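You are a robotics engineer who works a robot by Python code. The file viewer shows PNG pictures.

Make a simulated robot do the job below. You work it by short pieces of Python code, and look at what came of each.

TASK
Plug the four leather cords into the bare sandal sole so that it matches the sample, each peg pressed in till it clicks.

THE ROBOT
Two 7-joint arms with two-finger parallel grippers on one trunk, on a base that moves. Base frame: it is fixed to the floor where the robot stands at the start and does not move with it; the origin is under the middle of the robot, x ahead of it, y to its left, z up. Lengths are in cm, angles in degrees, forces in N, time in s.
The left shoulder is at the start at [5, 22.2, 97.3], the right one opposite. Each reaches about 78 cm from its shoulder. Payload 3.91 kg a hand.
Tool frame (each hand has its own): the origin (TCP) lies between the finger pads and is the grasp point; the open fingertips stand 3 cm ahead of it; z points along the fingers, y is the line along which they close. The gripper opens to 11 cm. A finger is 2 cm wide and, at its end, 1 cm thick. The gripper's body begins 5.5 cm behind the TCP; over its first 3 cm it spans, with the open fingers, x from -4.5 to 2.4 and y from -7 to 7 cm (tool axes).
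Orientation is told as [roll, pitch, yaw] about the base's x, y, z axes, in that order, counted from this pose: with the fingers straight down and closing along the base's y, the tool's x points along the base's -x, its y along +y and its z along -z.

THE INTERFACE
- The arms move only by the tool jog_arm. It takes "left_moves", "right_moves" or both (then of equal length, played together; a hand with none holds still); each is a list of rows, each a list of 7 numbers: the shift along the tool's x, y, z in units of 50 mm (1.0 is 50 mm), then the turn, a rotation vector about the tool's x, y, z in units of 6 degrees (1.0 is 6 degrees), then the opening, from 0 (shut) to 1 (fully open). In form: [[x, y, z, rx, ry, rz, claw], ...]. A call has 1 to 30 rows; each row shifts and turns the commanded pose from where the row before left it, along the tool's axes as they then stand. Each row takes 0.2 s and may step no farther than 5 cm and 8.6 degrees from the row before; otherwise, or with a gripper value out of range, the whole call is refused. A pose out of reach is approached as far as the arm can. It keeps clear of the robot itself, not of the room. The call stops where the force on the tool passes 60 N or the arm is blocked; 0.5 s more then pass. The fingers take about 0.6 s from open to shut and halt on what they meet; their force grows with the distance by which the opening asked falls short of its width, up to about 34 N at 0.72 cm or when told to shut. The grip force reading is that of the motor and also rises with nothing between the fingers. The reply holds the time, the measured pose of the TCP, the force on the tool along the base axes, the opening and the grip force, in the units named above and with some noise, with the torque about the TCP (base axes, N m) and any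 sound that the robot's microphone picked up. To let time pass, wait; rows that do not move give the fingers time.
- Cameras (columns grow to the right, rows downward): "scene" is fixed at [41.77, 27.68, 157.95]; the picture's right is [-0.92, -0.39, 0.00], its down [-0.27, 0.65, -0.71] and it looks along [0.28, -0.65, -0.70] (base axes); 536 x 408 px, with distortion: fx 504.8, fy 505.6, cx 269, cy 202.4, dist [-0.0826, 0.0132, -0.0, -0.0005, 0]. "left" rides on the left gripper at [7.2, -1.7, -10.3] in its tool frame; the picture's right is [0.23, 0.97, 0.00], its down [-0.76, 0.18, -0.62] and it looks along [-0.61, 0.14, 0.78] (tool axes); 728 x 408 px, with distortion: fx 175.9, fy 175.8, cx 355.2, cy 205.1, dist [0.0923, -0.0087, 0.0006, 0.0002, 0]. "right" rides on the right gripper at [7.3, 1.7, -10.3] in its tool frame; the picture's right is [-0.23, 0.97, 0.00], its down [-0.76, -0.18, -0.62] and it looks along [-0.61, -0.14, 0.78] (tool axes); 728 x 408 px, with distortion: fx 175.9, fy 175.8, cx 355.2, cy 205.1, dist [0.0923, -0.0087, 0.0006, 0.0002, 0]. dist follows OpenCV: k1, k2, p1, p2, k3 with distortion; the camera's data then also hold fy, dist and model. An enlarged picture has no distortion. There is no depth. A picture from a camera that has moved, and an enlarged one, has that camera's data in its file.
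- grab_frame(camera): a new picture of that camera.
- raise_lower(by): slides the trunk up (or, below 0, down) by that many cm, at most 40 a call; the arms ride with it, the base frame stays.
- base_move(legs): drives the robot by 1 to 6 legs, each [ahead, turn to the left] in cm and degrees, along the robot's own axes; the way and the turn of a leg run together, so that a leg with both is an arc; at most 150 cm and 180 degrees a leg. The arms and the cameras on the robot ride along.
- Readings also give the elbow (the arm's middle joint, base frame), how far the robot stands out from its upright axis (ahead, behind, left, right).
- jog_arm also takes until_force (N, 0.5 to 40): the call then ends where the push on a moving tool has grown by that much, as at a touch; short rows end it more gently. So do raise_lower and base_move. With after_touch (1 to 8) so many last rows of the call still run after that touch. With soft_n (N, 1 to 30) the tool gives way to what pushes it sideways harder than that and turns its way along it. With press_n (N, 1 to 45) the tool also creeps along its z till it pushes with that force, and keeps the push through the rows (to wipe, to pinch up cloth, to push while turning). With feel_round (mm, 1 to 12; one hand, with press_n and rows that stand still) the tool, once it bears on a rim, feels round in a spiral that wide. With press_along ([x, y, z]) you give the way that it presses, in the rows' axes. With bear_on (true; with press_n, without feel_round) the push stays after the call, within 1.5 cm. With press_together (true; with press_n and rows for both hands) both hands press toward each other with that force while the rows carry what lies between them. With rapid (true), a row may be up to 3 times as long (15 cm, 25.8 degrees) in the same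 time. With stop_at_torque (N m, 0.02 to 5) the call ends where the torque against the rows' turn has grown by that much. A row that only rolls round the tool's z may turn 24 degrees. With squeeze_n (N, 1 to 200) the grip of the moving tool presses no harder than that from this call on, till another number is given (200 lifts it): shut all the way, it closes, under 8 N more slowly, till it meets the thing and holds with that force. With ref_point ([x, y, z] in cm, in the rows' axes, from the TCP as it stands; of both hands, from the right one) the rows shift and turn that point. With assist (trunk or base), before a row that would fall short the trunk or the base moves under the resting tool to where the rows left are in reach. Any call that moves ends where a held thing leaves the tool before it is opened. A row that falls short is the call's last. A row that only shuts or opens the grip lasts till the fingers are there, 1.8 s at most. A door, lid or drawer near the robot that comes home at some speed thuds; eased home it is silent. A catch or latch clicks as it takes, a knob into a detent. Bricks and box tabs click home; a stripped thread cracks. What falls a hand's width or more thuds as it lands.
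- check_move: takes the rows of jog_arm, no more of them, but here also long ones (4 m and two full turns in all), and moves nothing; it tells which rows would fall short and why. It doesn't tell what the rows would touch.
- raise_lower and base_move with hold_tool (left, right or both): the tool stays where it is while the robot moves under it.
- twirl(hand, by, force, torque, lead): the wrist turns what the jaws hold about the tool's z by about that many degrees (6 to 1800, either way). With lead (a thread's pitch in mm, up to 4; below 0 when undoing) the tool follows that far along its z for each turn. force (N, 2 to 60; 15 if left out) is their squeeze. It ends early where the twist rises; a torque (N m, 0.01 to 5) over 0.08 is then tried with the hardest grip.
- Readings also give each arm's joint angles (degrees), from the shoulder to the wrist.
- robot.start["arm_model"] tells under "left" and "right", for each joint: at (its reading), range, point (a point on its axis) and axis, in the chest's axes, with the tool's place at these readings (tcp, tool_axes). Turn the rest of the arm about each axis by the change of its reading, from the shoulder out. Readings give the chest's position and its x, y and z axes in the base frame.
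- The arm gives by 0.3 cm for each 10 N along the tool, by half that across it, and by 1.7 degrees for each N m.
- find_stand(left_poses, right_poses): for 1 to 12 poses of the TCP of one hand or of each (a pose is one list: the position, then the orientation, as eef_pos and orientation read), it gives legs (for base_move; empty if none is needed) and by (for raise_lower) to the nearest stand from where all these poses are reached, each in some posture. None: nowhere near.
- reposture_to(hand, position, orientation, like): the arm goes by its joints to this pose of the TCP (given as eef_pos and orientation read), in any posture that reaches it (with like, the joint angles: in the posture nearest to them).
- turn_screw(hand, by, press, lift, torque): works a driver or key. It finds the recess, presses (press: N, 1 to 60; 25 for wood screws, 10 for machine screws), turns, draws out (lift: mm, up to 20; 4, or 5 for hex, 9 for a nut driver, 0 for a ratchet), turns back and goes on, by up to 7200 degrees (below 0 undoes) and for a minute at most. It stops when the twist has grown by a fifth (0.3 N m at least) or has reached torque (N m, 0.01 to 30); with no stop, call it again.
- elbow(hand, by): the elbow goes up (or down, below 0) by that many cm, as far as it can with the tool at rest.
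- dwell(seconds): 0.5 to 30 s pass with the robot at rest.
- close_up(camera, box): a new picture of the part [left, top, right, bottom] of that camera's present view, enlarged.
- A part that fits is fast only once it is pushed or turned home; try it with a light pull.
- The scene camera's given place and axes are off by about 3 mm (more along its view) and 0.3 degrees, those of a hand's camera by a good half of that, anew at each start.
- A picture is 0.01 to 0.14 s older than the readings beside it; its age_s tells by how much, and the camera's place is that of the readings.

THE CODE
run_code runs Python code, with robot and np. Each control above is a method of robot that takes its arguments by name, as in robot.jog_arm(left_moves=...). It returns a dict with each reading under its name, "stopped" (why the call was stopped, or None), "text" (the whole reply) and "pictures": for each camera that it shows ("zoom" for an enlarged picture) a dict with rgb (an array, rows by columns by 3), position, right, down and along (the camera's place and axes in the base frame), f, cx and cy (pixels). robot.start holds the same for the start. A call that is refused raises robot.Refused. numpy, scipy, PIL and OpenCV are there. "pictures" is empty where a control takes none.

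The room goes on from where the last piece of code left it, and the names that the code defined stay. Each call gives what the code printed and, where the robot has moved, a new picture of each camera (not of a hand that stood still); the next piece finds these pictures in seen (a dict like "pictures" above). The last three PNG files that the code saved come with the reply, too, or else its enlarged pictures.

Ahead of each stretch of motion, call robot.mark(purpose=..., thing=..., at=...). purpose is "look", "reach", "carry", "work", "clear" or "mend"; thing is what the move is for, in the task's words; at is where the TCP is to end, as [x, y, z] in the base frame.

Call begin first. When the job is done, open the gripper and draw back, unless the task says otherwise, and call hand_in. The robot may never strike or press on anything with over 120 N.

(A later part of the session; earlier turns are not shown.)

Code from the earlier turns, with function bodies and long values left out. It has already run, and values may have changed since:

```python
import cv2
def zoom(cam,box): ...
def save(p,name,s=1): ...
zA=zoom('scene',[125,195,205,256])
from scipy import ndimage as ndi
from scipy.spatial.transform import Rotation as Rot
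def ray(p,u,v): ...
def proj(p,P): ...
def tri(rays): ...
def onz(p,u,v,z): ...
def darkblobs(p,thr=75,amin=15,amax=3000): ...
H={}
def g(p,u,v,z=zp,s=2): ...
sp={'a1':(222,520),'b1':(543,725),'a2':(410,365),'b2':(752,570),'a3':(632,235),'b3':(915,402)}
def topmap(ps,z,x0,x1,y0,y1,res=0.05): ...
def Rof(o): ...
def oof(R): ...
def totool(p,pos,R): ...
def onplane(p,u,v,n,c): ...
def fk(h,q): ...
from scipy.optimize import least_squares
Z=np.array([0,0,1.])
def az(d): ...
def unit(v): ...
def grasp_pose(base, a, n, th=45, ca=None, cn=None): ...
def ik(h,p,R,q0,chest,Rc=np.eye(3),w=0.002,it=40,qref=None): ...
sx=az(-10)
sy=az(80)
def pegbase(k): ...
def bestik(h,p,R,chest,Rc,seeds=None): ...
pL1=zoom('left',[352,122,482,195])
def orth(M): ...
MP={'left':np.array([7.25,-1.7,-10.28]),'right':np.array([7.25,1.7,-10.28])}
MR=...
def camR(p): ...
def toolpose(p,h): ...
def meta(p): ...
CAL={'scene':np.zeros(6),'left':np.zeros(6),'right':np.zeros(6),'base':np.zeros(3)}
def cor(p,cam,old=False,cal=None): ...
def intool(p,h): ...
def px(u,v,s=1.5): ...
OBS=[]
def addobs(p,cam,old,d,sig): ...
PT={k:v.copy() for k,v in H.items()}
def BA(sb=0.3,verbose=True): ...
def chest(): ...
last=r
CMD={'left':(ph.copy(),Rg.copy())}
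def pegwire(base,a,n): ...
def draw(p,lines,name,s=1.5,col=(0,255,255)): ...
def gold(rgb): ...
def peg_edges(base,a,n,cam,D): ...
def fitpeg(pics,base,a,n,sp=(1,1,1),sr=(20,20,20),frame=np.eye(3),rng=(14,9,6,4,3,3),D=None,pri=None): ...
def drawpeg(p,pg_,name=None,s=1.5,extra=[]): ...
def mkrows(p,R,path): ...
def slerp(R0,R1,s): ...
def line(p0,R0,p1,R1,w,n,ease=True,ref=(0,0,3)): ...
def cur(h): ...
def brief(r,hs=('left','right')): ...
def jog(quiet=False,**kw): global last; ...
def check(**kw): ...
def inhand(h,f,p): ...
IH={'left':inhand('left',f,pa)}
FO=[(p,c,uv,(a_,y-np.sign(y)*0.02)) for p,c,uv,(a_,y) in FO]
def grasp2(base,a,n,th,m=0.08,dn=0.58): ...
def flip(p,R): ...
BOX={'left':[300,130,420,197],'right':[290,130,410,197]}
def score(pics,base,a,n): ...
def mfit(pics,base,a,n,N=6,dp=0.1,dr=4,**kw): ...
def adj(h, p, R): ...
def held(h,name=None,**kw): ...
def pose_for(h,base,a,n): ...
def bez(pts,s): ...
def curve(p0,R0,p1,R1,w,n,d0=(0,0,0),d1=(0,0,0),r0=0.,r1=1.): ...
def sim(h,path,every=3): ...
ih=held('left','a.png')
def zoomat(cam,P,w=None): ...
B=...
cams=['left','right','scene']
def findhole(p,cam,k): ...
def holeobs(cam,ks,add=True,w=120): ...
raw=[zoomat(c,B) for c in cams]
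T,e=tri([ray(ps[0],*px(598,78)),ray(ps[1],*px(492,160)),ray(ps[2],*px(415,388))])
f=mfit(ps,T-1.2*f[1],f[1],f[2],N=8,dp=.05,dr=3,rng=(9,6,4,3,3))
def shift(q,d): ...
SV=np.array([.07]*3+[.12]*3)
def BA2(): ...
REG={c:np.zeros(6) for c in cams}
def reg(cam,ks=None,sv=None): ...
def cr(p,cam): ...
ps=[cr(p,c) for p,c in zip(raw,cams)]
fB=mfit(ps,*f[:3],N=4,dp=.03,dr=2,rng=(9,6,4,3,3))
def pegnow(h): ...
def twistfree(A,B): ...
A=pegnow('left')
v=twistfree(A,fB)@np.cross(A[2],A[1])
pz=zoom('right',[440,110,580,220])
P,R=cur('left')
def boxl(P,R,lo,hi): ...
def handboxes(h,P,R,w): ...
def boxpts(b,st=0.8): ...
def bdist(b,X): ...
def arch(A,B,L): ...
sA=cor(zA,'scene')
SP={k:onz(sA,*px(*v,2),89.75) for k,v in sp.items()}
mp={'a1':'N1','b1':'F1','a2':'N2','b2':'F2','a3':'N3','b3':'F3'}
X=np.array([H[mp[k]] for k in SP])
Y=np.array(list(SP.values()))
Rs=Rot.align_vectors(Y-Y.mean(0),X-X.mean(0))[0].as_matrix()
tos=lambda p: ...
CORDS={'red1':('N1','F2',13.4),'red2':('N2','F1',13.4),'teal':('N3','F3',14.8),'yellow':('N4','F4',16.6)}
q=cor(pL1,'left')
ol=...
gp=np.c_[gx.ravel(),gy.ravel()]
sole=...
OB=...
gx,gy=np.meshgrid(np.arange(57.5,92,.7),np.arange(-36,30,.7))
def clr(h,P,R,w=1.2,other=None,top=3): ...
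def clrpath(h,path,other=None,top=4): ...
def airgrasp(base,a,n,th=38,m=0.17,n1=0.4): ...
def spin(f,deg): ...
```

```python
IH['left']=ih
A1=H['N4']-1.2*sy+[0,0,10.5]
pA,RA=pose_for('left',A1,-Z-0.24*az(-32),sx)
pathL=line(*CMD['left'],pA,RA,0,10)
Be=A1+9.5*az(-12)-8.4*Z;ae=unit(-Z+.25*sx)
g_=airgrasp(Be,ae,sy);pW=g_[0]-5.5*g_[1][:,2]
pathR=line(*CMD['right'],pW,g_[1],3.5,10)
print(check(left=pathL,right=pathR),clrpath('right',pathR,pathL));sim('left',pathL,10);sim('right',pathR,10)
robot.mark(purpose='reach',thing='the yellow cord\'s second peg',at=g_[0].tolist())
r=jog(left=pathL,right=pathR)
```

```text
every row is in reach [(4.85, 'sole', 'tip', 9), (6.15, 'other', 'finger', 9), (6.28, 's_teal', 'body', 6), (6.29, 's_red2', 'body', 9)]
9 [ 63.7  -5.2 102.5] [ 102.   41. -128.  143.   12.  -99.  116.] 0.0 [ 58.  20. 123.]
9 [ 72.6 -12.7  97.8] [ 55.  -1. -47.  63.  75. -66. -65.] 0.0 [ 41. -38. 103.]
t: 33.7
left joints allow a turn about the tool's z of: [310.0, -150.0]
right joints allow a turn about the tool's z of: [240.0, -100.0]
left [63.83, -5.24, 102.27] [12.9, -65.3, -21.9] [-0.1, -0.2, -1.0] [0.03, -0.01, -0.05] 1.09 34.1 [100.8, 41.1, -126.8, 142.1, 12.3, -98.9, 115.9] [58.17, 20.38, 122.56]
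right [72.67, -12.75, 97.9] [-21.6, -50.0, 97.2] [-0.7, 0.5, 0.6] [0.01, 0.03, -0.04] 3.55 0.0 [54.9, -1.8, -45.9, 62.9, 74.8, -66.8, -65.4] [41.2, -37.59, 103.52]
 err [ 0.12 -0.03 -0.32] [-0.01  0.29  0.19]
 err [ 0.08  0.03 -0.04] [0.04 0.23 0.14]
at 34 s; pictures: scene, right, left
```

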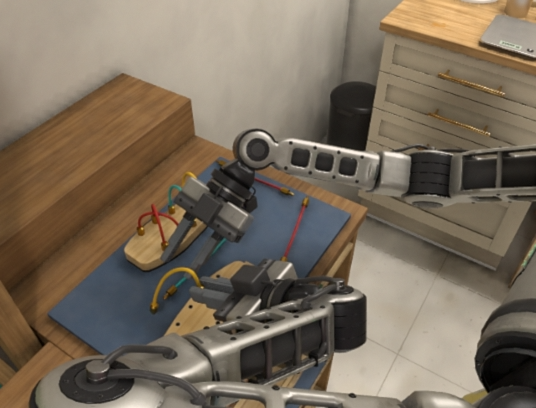

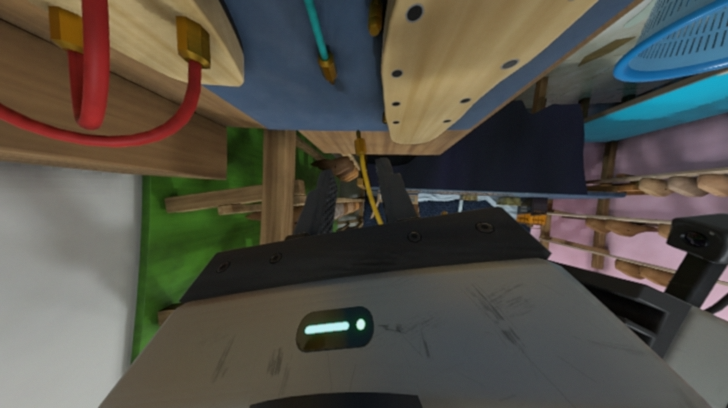

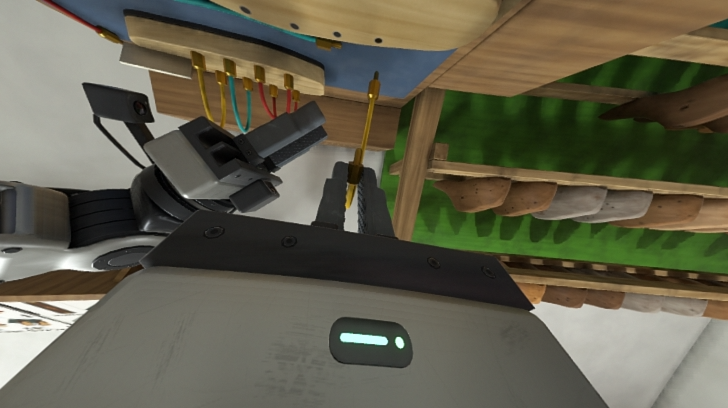

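```python
def hangfit(B,a0,n0,cs=('left','right','scene')):
    raw=[zoomat(c,B) for c in cs];ps=[cr(p,c) for p,c in zip(raw,cs)];best=None
    for da in(0.5,0.75,1.0):
        for sp_ in(-15,0,15):
            n=Rot.from_rotvec(-a0*np.radians(sp_)).as_matrix()@n0
            f=fitpeg(ps,B+da*a0,a0,n,rng=(20,14,9,6,4,3));s=score(ps,*f[:3])
            if best is None or s>best[0]: best=(s,f)
    f=mfit(ps,*best[1][:3],N=5,dp=.04,dr=2,rng=(9,6,4,3,3))
    for p,n in zip(ps,'abc'): drawpeg(p,[f[:3]],n+'.png')
    print(f,'n az',np.degrees(np.arctan2(f[2][1],f[2][0])));return f
reg('left');reg('right')
B,e=tri([ray(cr(seen['left'],'left'),374,87),ray(cr(seen['right'],'right'),360,146)]);print(B,e)
fB=hangfit(B,ae,sy)
A=pegnow('left');v=twistfree(A,fB)@np.cross(A[2],A[1]);print('twist-free n',np.degrees(np.arctan2(v[1],v[0])))
g_=airgrasp(*fB[:3]);print(clr('right',*g_,3,CMD['left']),ik('right',*g_,last['right_joint angles'],*chest()))
```

```text
left reg [-0.07 -0.01  0.1  -0.01 -0.06 -0.06] ['F1', 'F2', 'F3', 'F4'] 0.5
right reg [-0.08 -0.02  0.08  0.1   0.06  0.15] ['N2', 'N3', 'N4', 'F2', 'F3', 'F4'] 0.3
[74.82 -5.04 91.91] [0.11178882140701199, 0.11178882140702213]
(array([74.98, -5.02, 91.38]), array([ 0.22,  0.03, -0.97]), array([-0.28,  0.96, -0.03]), (261, 0.24570357799328746), np.float64(0.237)) n az 106.34723926867896
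twist-free n 89.49485373623695
[(1.07, 's_red1', 'cam'), (1.42, 'sole', 'tip'), (2.78, 's_red2', 'cam')] (array([  74.21,  -23.  ,  -44.17,    2.  ,   87.67,  -77.1 , -112.45]), np.float64(5.057149802096262), array([ 44.86, -30.25, 110.03]))
at 34 s; pictures: a.png, b.png, c.png
```

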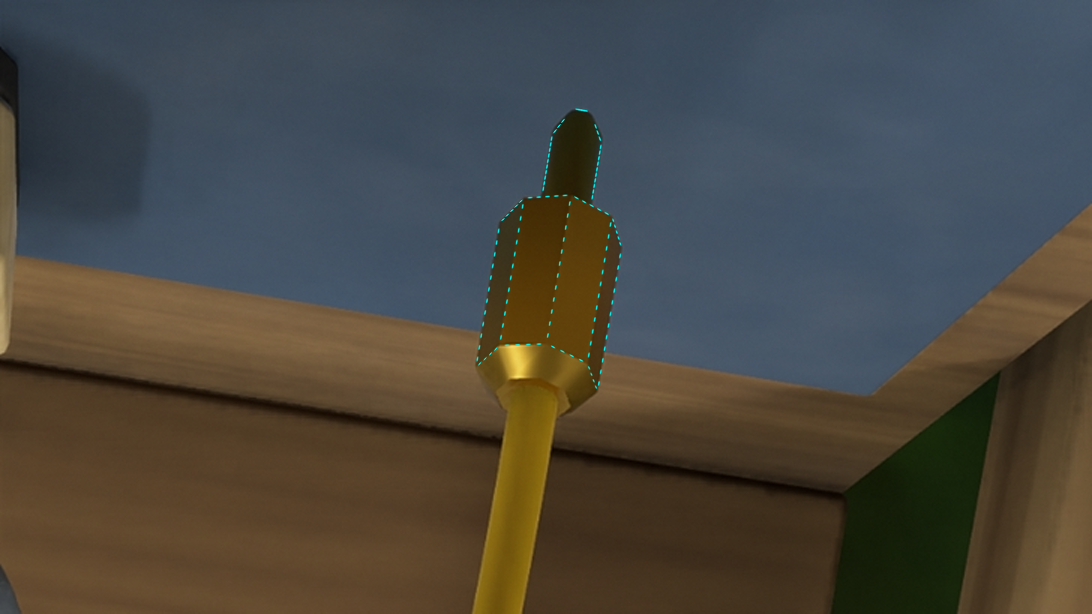

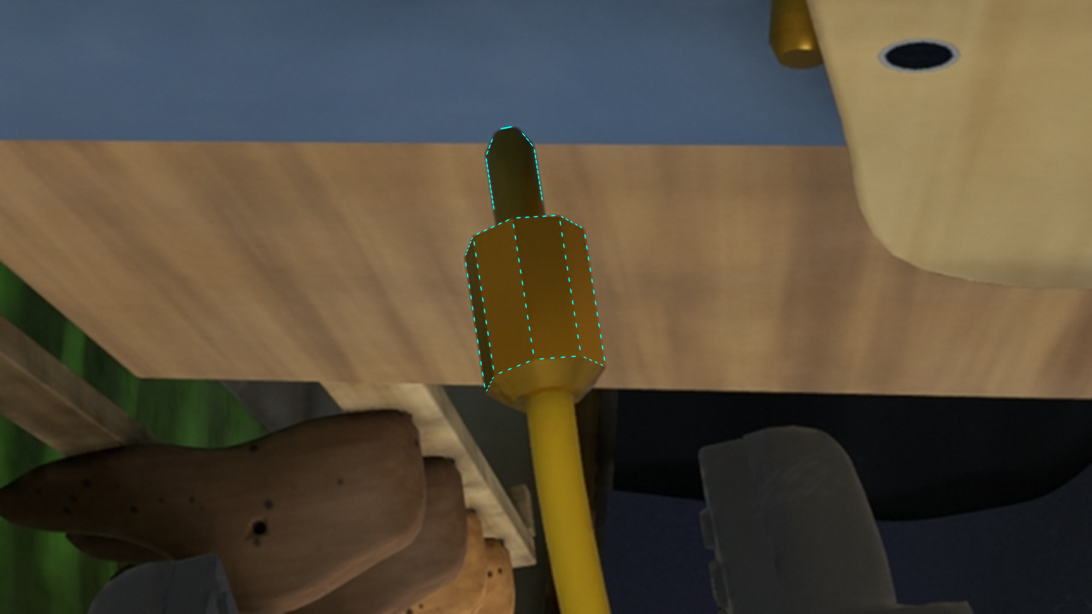

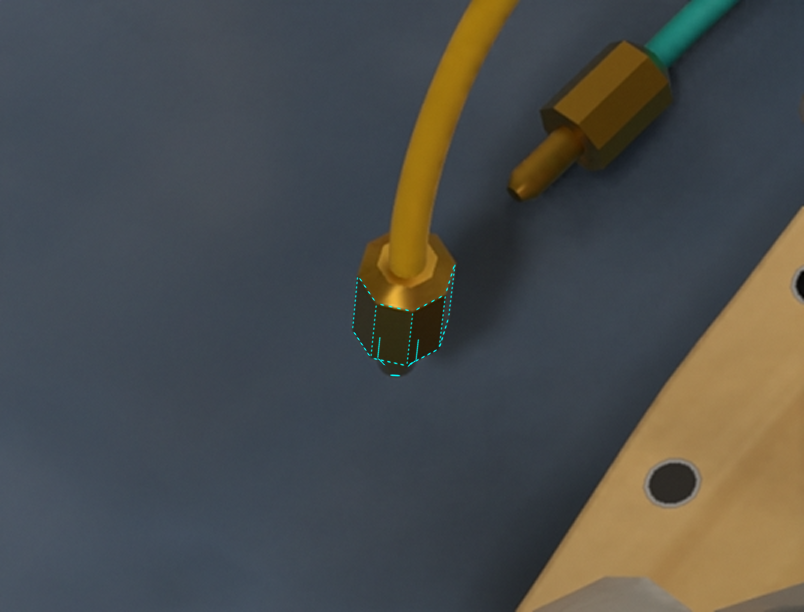

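```python
for th in(38,42):
    g_=airgrasp(fB[0],fB[1],spin(fB,-45),th=th)
    pathR=curve(*CMD['right'],*g_,3.2,9,d1=-2*g_[1][:,2],r1=0.8)
    print(th,clrpath('right',pathR,CMD['left']),check(right=pathR))
    for al,be in((-10,70),(-18,66),(-20,62)):
        gl=pose_for('left',H['N4'],-Z,az(al));gr=airgrasp(H['F4'],-Z,az(be),th=th);print(al,be,clr('left',*gl,top=3),clr('right',*gr,other=gl,top=3))
```

```text
38 [(1.08, 'sole', 'cam', 8), (1.71, 'other', 'body', 7), (3.65, 'mat', 'cam', 8), (4.91, 'teal_l', 'tip', 6)] every row is in reach
-10 70 [(0.13, 'sole', 'tip'), (2.69, 'mat', 'tip'), (10.66, 'teal_l', 'tip')] [(0.15, 'sole', 'tip'), (1.92, 'other', 'finger'), (2.71, 'mat', 'tip')]
-18 66 [(0.12, 'sole', 'tip'), (2.69, 'mat', 'tip'), (10.88, 'teal_l', 'tip')] [(0.15, 'sole', 'tip'), (1.99, 'other', 'finger'), (2.71, 'mat', 'tip')]
-20 62 [(0.13, 'sole', 'tip'), (2.69, 'mat', 'tip'), (10.93, 'teal_l', 'tip')] [(0.16, 'sole', 'tip'), (1.89, 'other', 'finger'), (2.71, 'mat', 'tip')]
42 [(0.95, 'other', 'body', 8), (1.78, 'sole', 'tip', 8), (3.92, 'mat', 'tip', 8), (4.94, 'teal_l', 'tip', 7)] every row is in reach
-10 70 [(0.13, 'sole', 'tip'), (2.69, 'mat', 'tip'), (10.66, 'teal_l', 'tip')] [(0.15, 'sole', 'tip'), (1.95, 'other', 'finger'), (2.71, 'mat', 'tip')]
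-18 66 [(0.12, 'sole', 'tip'), (2.69, 'mat', 'tip'), (10.88, 'teal_l', 'tip')] [(0.15, 'sole', 'tip'), (2.05, 'other', 'finger'), (2.71, 'mat', 'tip')]
-20 62 [(0.13, 'sole', 'tip'), (2.69, 'mat', 'tip'), (10.93, 'teal_l', 'tip')] [(0.16, 'sole', 'tip'), (1.95, 'other', 'finger'), (2.71, 'mat', 'tip')]
at 34 s; pictures: scene
```

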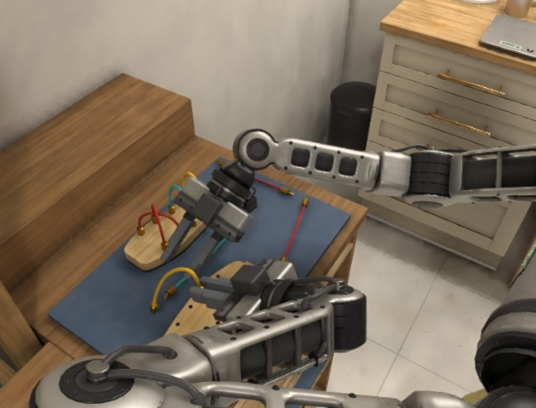

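```python
def true(h):
    p=robot.grab_frame(camera=h)['pictures'][h];return toolpose(shift(meta(p),REG[h]),h)
def adj(h,p,R):
    pm,Rm=true(h);pc,Rc_=CMD[h];R2=R@Rm.T@Rc_
    return p+3*R[:,2]+(pc+3*Rc_[:,2]-pm-3*Rm[:,2])-3*R2[:,2],R2
g_=airgrasp(fB[0],fB[1],spin(fB,-45),th=39)
pathR=curve(*CMD['right'],*adj('right',*g_),2.8,9,d1=-2*g_[1][:,2],r1=0.8)
robot.mark(purpose='reach',thing='the yellow cord\'s second peg',at=g_[0].tolist())
r=jog(right=pathR)
IH['right']=(g_[1].T@(fB[0]-g_[0]),g_[1].T@fB[1],g_[1].T@spin(fB,-45));want=IH['right'];print(want)
ih=held('right','a.png',rng=(20,14,9,6,4,3))
save(zoomat('left',fB[0]),'b.png',1.5)
```

```text
t: 36.0
right joints allow a turn about the tool's z of: [110.0, -140.0]
right [73.77, -6.12, 94.02] [-20.0, -57.3, 77.7] [0.2, -0.2, 0.4] [-0.04, -0.03, 0.0] 2.84 0.0 [45.9, -8.5, -49.2, 64.1, 57.1, -47.4, -44.6] [39.18, -33.41, 99.9]
 err [ 0.08 -0.03  0.02] [0.03 0.13 0.15]
(array([1.36, 0.  , 2.8 ]), array([ 0.78, -0.  ,  0.63]), array([-0.63,  0.  ,  0.78]))
((103, 0.24898410636424317), np.float64(0.219))
right in hand: base [1.91 0.14 2.41] theta 39.2 side 0.2 roll -2.1 corner1 a -0.35 corner2 n 2.28
at 36 s; pictures: scene, right, a.png, b.png
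```

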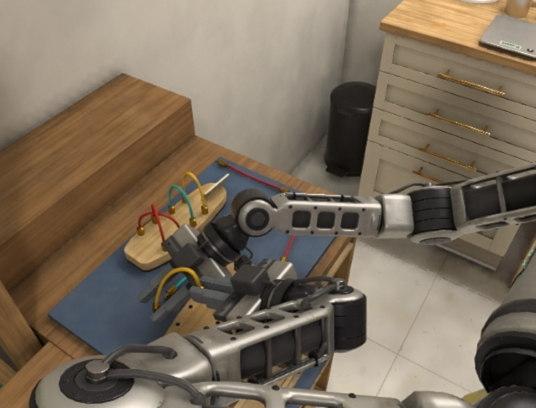

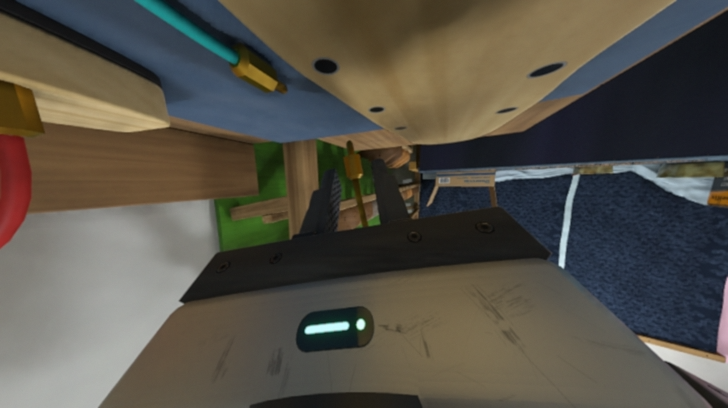

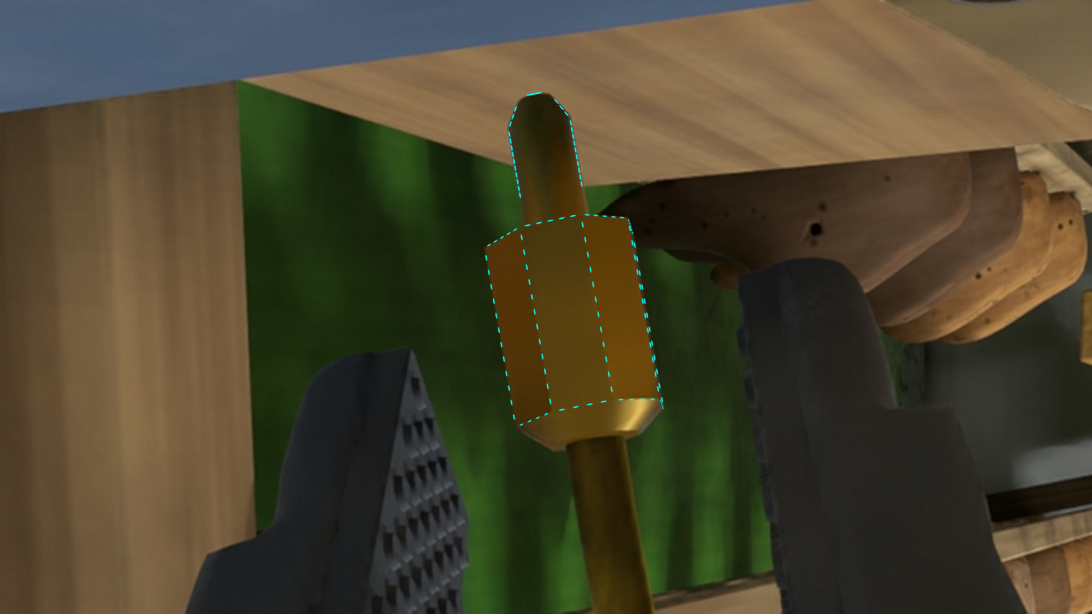

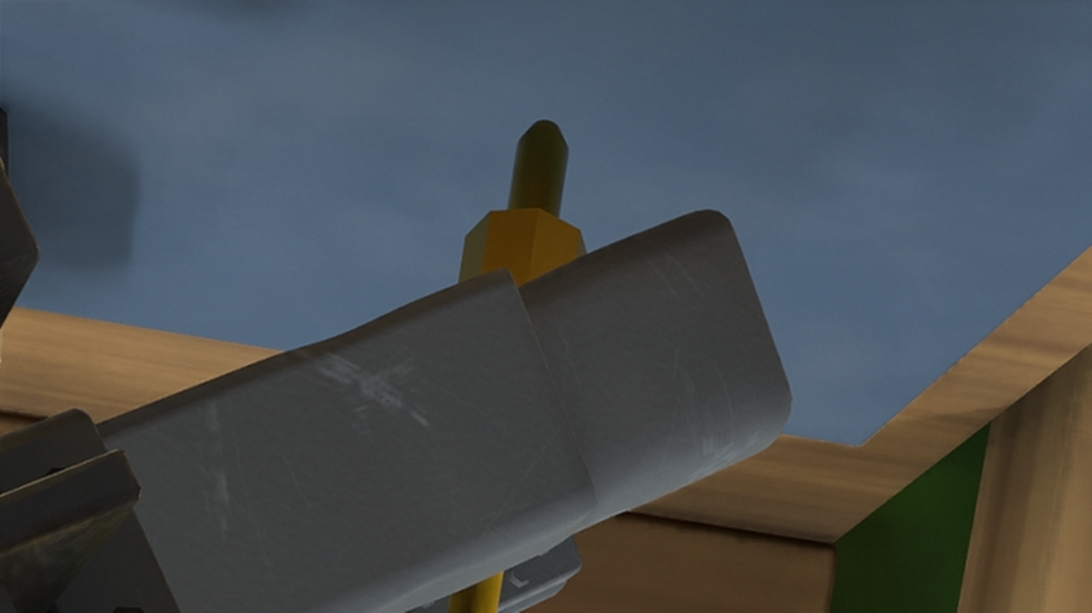

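```python
def centre_close(h,ih,want,w0):
    p0,R0_=CMD[h];R1=R0_@Rot.align_vectors([ih[1],ih[2]],[want[1],want[2]])[0].as_matrix()
    p1=p0+R0_@ih[0]-R1@want[0]
    return jog(**{h:[((p0+p1)/2,R1,w0),(p1,R1,2.3),(p1,R1,1.8),(p1,R1,1.3),(p1,R1,0)]})
r=centre_close('right',ih,want,2.8)
ih=held('right','a.png',rng=(20,14,9,6,4,3))
save(zoomat('left',fB[0]),'b.png',1.5)
```

```text
t: 37.3
left_mean force: [-0.14, -0.29, -0.54]
right_mean force: [0.06, -0.24, 0.25]
right joints allow a turn about the tool's z of: [110.0, -150.0]
right [73.41, -6.85, 93.81] [-19.3, -57.7, 75.0] [-0.2, 0.4, 0.0] [0.02, -0.01, -0.02] 1.1 34.1 [44.2, -7.2, -49.3, 67.1, 54.3, -46.9, -41.1] [38.62, -33.78, 99.2]
 err [ 0.1  -0.07  0.04] [-0.1   0.16  0.09]
((84, 0.2573558264168822), np.float64(0.179))
right in hand: base [1.27 0.04 2.89] theta 39.4 side 0.1 roll 0.3 corner1 a -0.16 corner2 n 1.51
at 37 s; pictures: scene, right, a.png, b.png
```

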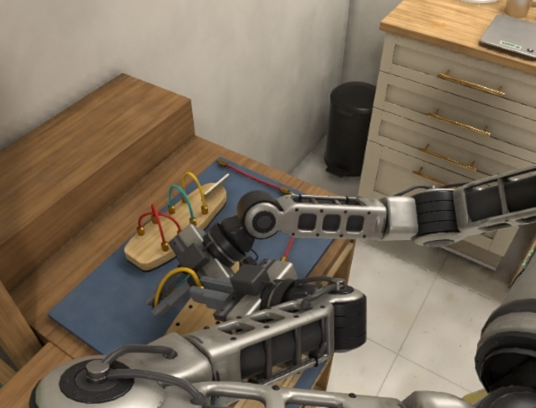

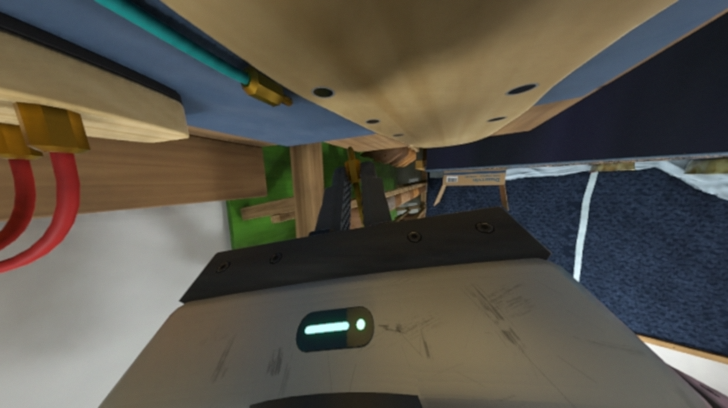

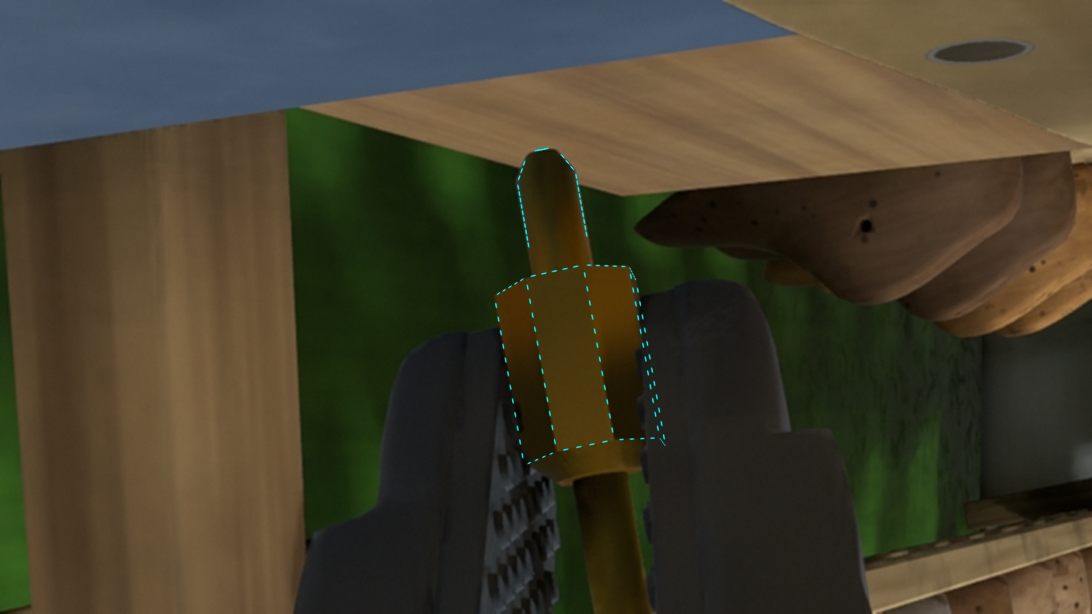

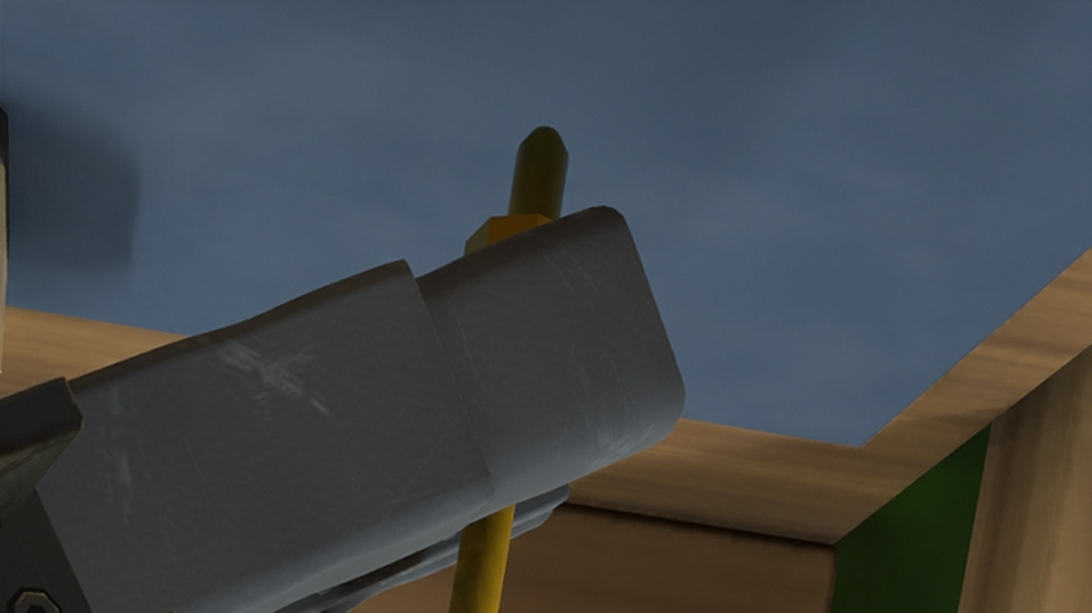

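```python
IH['right']=ih
AZ={'left':-18,'right':66};HO={'left':'N4','right':'F4'}
gl=pose_for('left',H['N4']+1.6*Z,-Z,az(AZ['left']));gr=pose_for('right',H['F4']+1.6*Z,-Z,az(AZ['right']))
pathL=curve(*CMD['left'],*adj('left',*gl),0,12,d0=(-1,1.5,-2),d1=(0,0,1.5))
pathR=curve(*CMD['right'],*adj('right',*gr),0,12,d0=(0,0,0.6),d1=(1.5,-.5,0.6))
c=clrpath('right',pathR,pathL);print(check(left=pathL,right=pathR),c,clrpath('left',pathL));sim('left',pathL,12)
if c[0][0]>0.8:
    robot.mark(purpose='carry',thing='the yellow cord',at=gl[0].tolist())
    r=jog(left=pathL,right=pathR)
    held('left','a.png');held('right','b.png');save(zoomat('right',H['N4']+Z),'c.png',1.5)
```

```text
every row is in reach [(0.31, 'other', 'body', 4), (1.17, 'sole', 'cam', 0), (3.73, 'mat', 'cam', 0), (4.48, 'teal_l', 'tip', 0)] [(1.91, 'sole', 'tip', 11), (4.48, 'mat', 'tip', 11), (11.39, 'teal_l', 'tip', 11), (18.08, 's_red2', 'tip', 11)]
11 [63.5 -3.3 93.2] [  85.   41. -146.  130.  -29.  -97.  130.] 0.0 [ 58.  21. 116.]
at 37 s; pictures: scene
```

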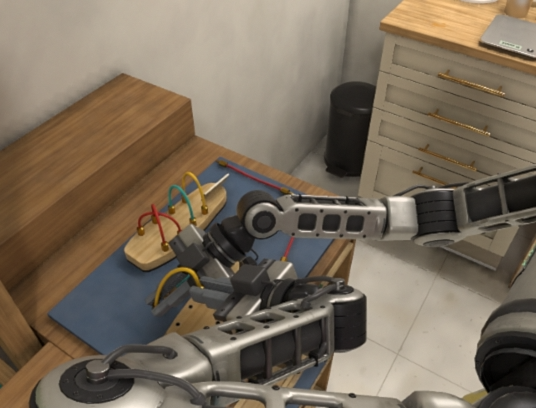

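```python
AZ={'left':-18,'right':68}
gr=pose_for('right',H['F4']+1.6*Z,-Z,az(AZ['right']))
pathL=curve(*CMD['left'],*adj('left',*gl),0,11,d0=(-1.5,1.5,-2),d1=(-.5,0,1.5));pathL+=[pathL[-1]]*2
pathR=curve(*CMD['right'],*adj('right',*gr),0,13,d0=(0.3,-.3,0.3),d1=(3,-.8,0.6),r1=0.5)
c=clrpath('right',pathR,pathL);print(check(left=pathL,right=pathR),c,clrpath('left',pathL))
if c[0][0]>0.8:
    robot.mark(purpose='carry',thing='the yellow cord',at=gl[0].tolist())
    r=jog(left=pathL,right=pathR)
    held('left','a.png');held('right','b.png');save(zoomat('right',H['N4']+Z),'c.png',1.5)
```

```text
every row is in reach [(1.29, 'sole', 'cam', 0), (1.34, 'other', 'body', 1), (3.86, 'mat', 'tip', 0), (4.41, 'teal_l', 'tip', 0)] [(1.91, 'sole', 'tip', 10), (4.48, 'mat', 'tip', 10), (11.39, 'teal_l', 'tip', 10), (18.08, 's_red2', 'tip', 10)]
t: 40.4
left joints allow a turn about the tool's z of: [300.0, -60.0]
right joints allow a turn about the tool's z of: [150.0, -130.0]
left [63.5, -3.56, 93.15] [2.2, -78.8, -20.3] [-0.9, 0.1, 0.4] [0.03, -0.02, -0.02] 1.09 33.9 [72.3, 50.2, -129.5, 130.0, -35.0, -90.7, 118.8] [54.98, 25.09, 112.19]
right [70.37, -6.54, 94.11] [-0.9, -50.7, 68.1] [0.1, 0.7, 0.2] [-0.01, 0.03, -0.02] 1.09 34.5 [49.6, -7.0, -51.0, 65.9, 63.5, -61.6, -39.3] [40.19, -34.49, 101.37]
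 err [-0.12 -0.26 -0.05] [0.1  0.15 0.01]
 err [-0.06 -0.02 -0.02] [-0.07 -0.05  0.08]
((85, 0.19694059804684375), np.float64(0.192))
left in hand: base [ 1.17 -0.02  2.81] theta 11.1 side -0.1 roll 0.2 corner1 a -0.16 corner2 n 0.6
((93, 0.22420461787097015), np.float64(0.256))
right in hand: base [1.25 0.02 2.95] theta 38.7 side 0.0 roll 0.1 corner1 a -0.18 corner2 n 1.43
at 40 s; pictures: scene, right, left, a.png, b.png, c.png
```

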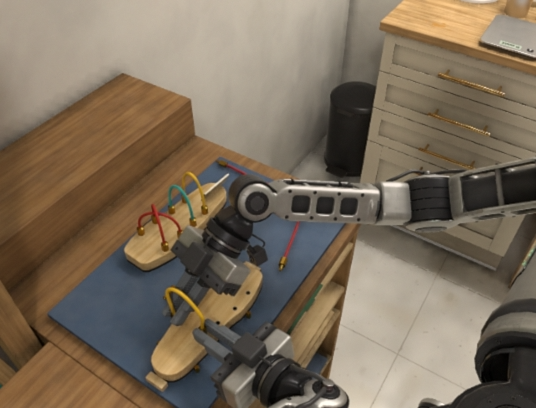

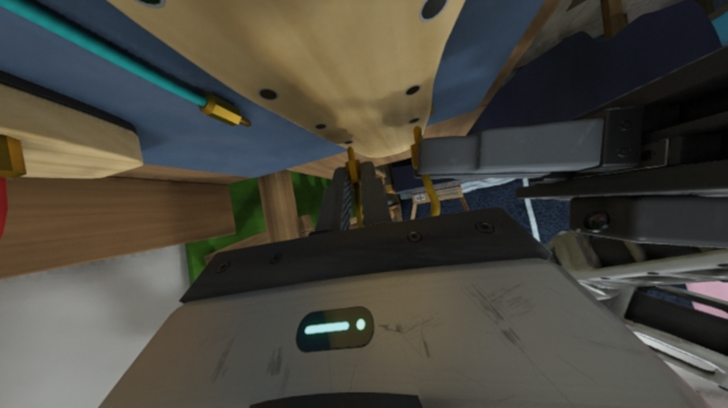

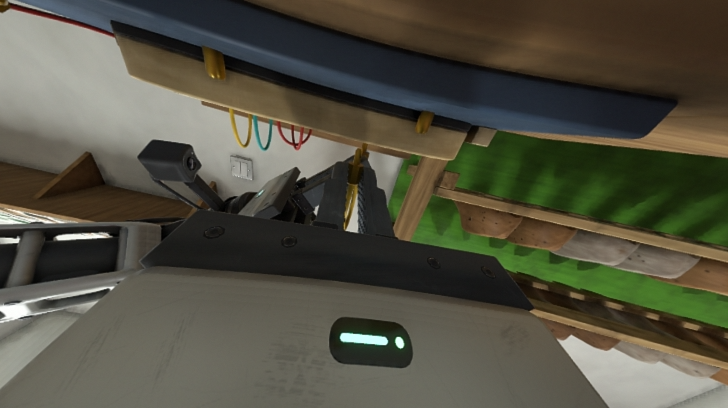

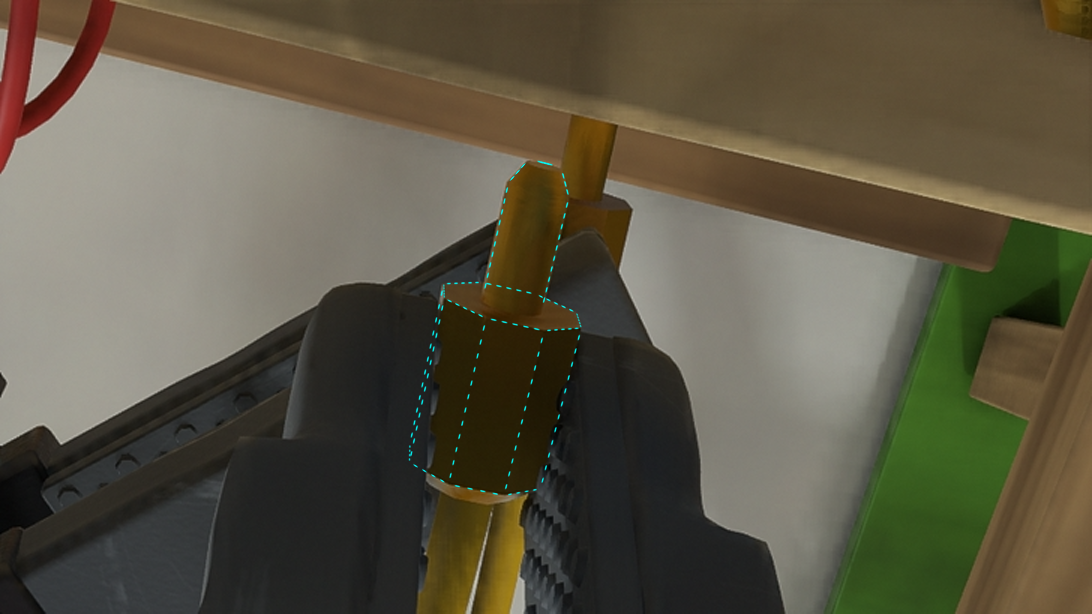

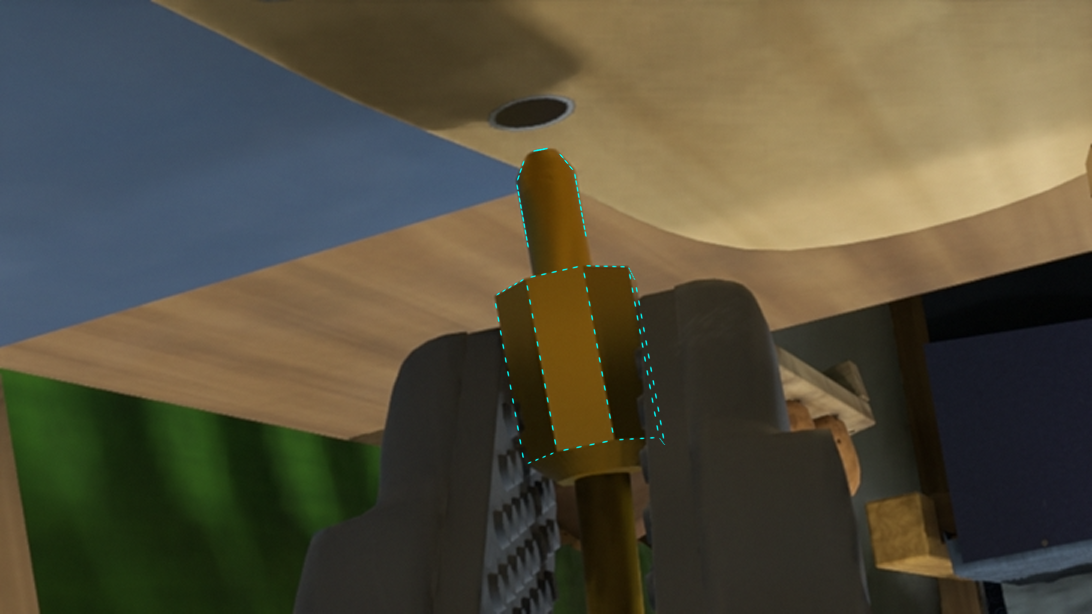

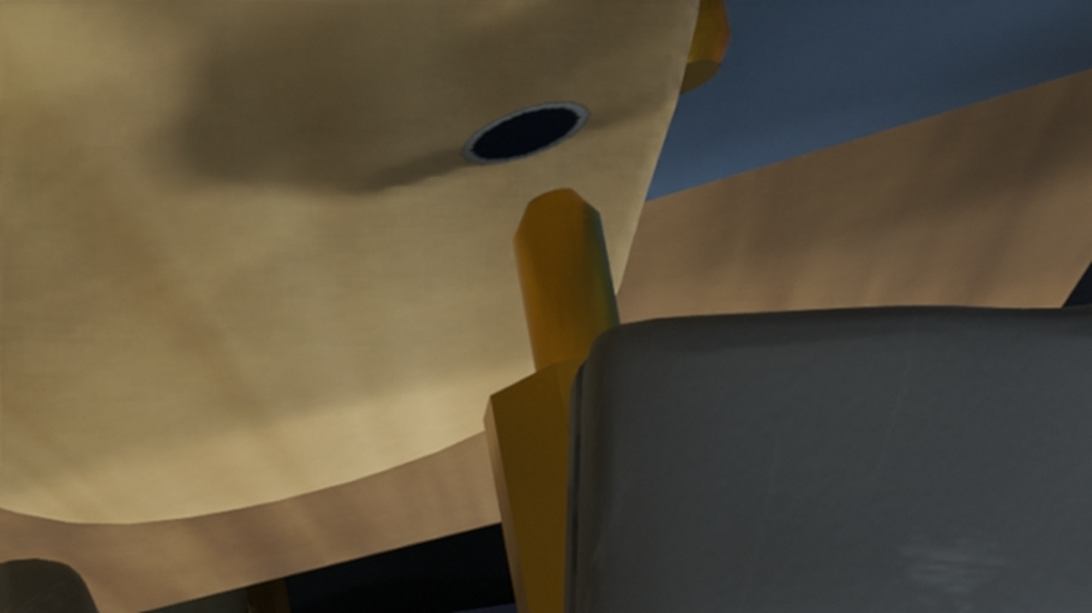

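```python
reg('right');REG['left']=np.zeros(6)
def pegtrue(h):
    P,R=true(h);b,a,n=IH[h];return P+R@b,R@a,R@n
SF=np.stack([sx,sy,Z],1)
def survey(hs=('left','right'),cs=('left','right','scene')):
    out={}
    for h in hs:
        g=pegtrue(h);print(h,HO[h],'kin',(g[0]+1.2*g[1]-H[HO[h]])@SF,np.degrees(g[1]@SF)[:2])
        for c in cs:
            p=cr(zoomat(c,g[0]),c)
            try: f=mfit([p],*g,N=5,dp=.06,dr=1,sp=(.15,.15,.15),sr=(2,2,2),rng=(14,9,6,4,3,3),pri=g[0])
            except Exception as e: continue
            out[h,c]=(p,f);print('   ',c,(f[0]+1.2*f[1]-H[HO[h]])@SF,np.degrees(f[1]@SF)[:2],f[3:])
    return out
o=survey()
ex=[(H[k],H[k]+.4*Z) for k in HO.values()]
drawpeg(o['left','scene'][0],[o['left','scene'][1][:3],o['right','scene'][1][:3]],'a.png',2,ex)
drawpeg(o['left','right'][0],[o['left','right'][1][:3]],'b.png',1.5,ex)
drawpeg(o['right','left'][0],[o['right','left'][1][:3]],'c.png',1.5,ex);
```

```text
right reg [ 0.   -0.07  0.13  0.   -0.05  0.05] ['N3', 'F2', 'F3'] 0.4
left N4 kin [-0.12 -0.21  0.54] [0.08 0.13]
    left [-0.17 -0.2   0.55] [0.08 0.34] ((78, 0.29752618333705694), np.float64(0.177))
    right [-0.07 -0.2   0.53] [0.12 0.23] ((63, 0.23446918967019362), np.float64(0.147))
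    scene [ 0.04 -0.22  0.64] [-0.07  2.31] ((34, 0.4380528422455808), np.float64(0.038))
right F4 kin [-0.04 -0.02  0.39] [ 0.35 -0.02]
    left [-0.07  0.1   0.35] [-0.42  4.32] ((48, 0.7402136121080941), np.float64(0.04))
    right [-0.02  0.01  0.38] [ 0.4  -0.53] ((84, 0.2212066761255343), np.float64(0.22))
    scene [-0.05  0.18  0.31] [-0.69 -0.14] ((5, 0.23731819586278313), np.float64(0.007))
at 40 s; pictures: a.png, b.png, c.png
```

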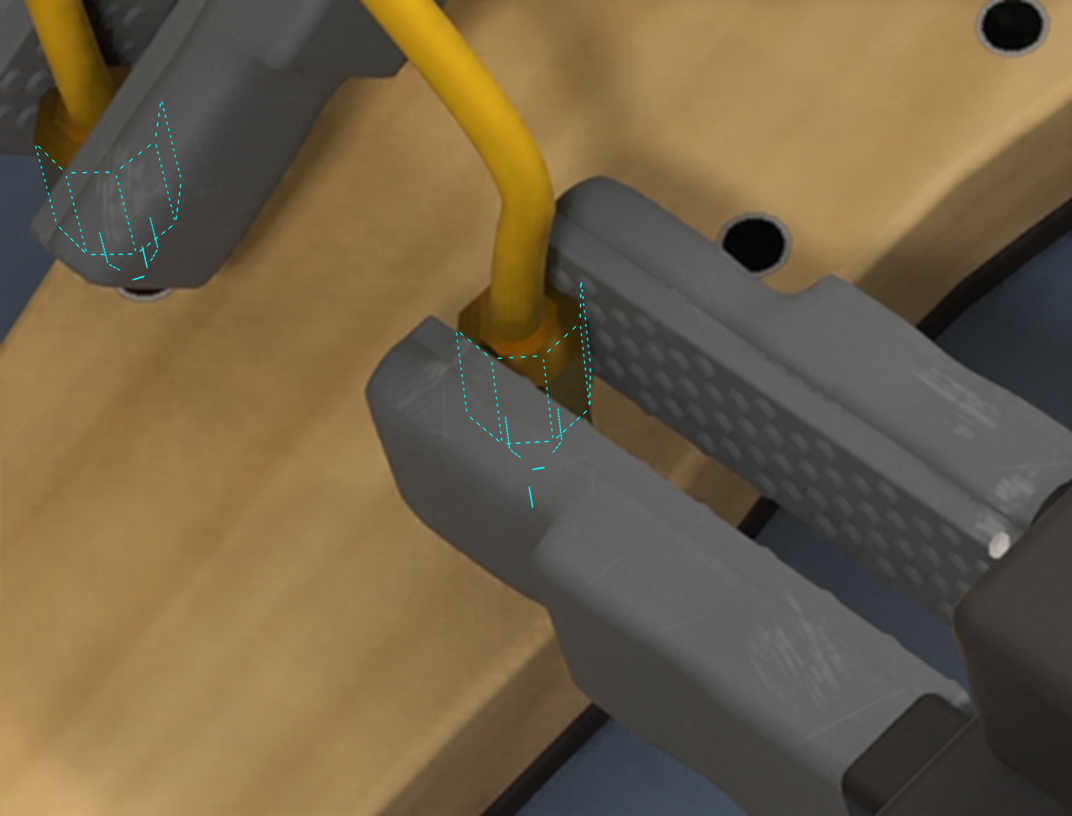

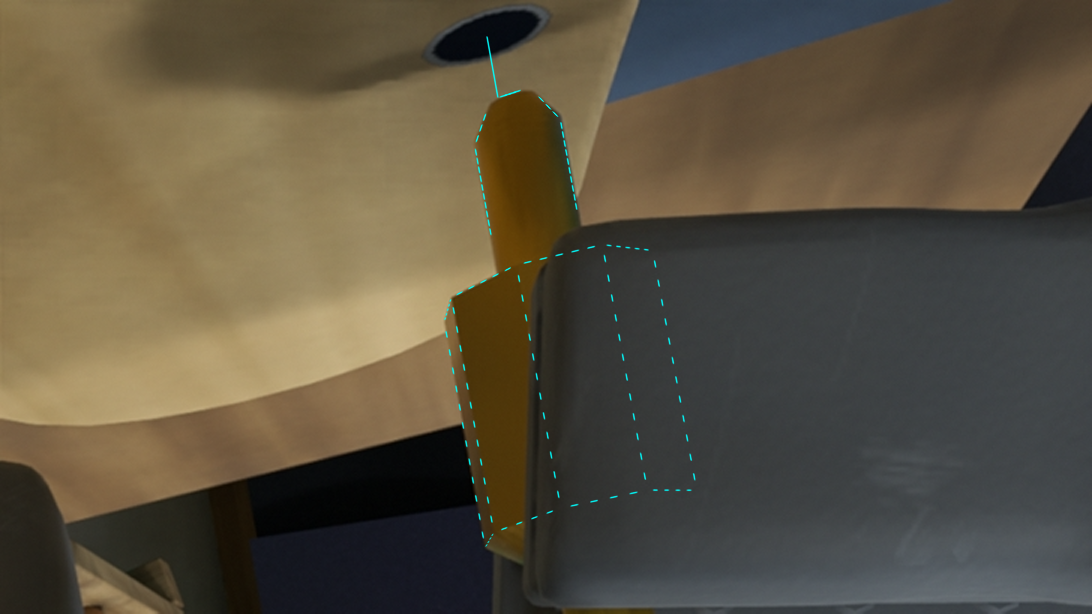

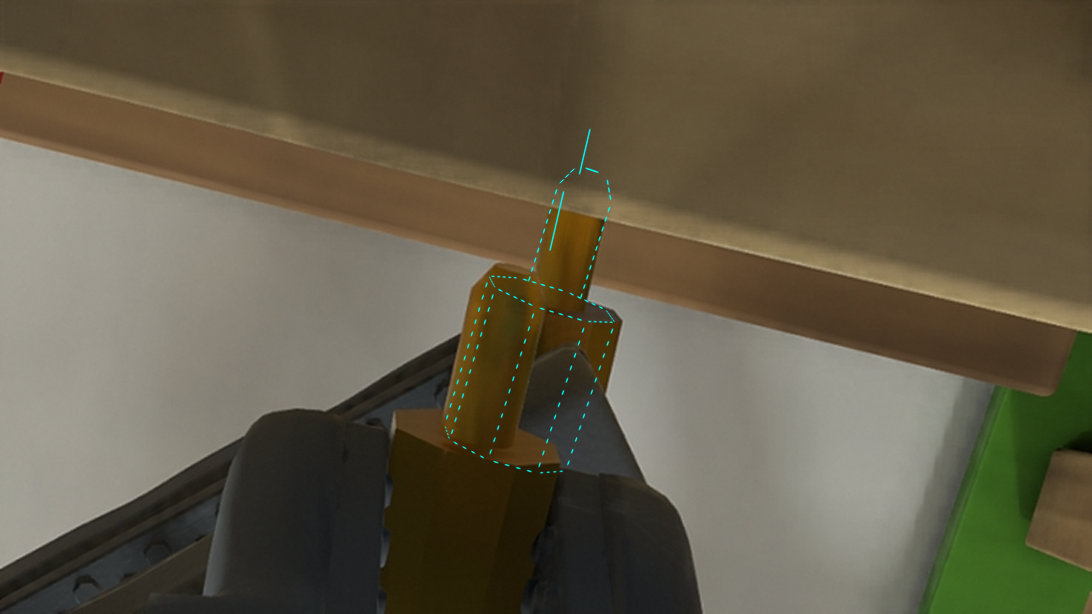

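```python
OFF={'left':SF@[-0.07,-0.21,0.53],'right':SF@[-0.02,0.03,0.38]}
def sink(OFF,depth=1.0,uf=5):
    global TOP,ZT
    TOP={h:CMD[h][0]-OFF[h] for h in OFF};ZT={h:pegnow(h)[0][2]-OFF[h][2] for h in OFF}
    paths={h:[(TOP[h]+d*Z,CMD[h][1],0) for d in [0.3,0.15,0.0]+list(-np.arange(0.2,depth+.01,0.2))] for h in OFF}
    h=list(OFF)[0];robot.mark(purpose='work',thing=THING,at=(TOP[h]-1.2*Z).tolist())
    r=jog(**paths,until_force=uf);print('depth',{h:round(ZT[h]-pegnow(h)[0][2],2) for h in OFF});return r
THING='the yellow cord\'s pegs'
r=sink(OFF)
def views():
    save(zoom('left',BOX['left']),'a.png',1.5);save(zoom('right',BOX['right']),'b.png',1.5);save(zoomat('right',H[HO['left']]+Z),'c.png',1.5)
views()
```

```text
STOPPED stopped in row 8 (left hand): the force on the tool changed by as much as was asked; the commanded pose now lies on the row's line, as far along as the tool got
t: 42.6
left joints allow a turn about the tool's z of: [300.0, -70.0]
right joints allow a turn about the tool's z of: [150.0, -130.0]
stopped in row 8 (left hand): the force on the tool changed by as much as was asked; the commanded pose now lies on the row's line, as far along as the tool got
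left [63.71, -3.33, 92.11] [2.5, -79.4, -20.5] [-0.3, 0.0, 1.1] [-0.04, -0.05, -0.02] 1.09 34.0 [64.6, 52.3, -122.8, 127.6, -39.0, -87.6, 116.5] [53.63, 26.26, 110.1]
right [70.41, -6.33, 93.29] [-1.1, -50.8, 68.1] [1.1, 0.5, -2.0] [-0.03, 0.0, 0.02] 1.09 34.1 [48.8, -7.1, -51.1, 64.8, 63.6, -60.5, -40.6] [40.31, -34.21, 100.78]
 err [-0.17 -0.15  0.3 ] [-0.12 -0.33  0.04]
 err [-0.05 -0.11  0.48] [ 0.07 -0.39  0.03]
depth {'left': np.float64(0.65), 'right': np.float64(0.51)}
at 43 s; pictures: scene, right, left, a.png, b.png, c.png
```

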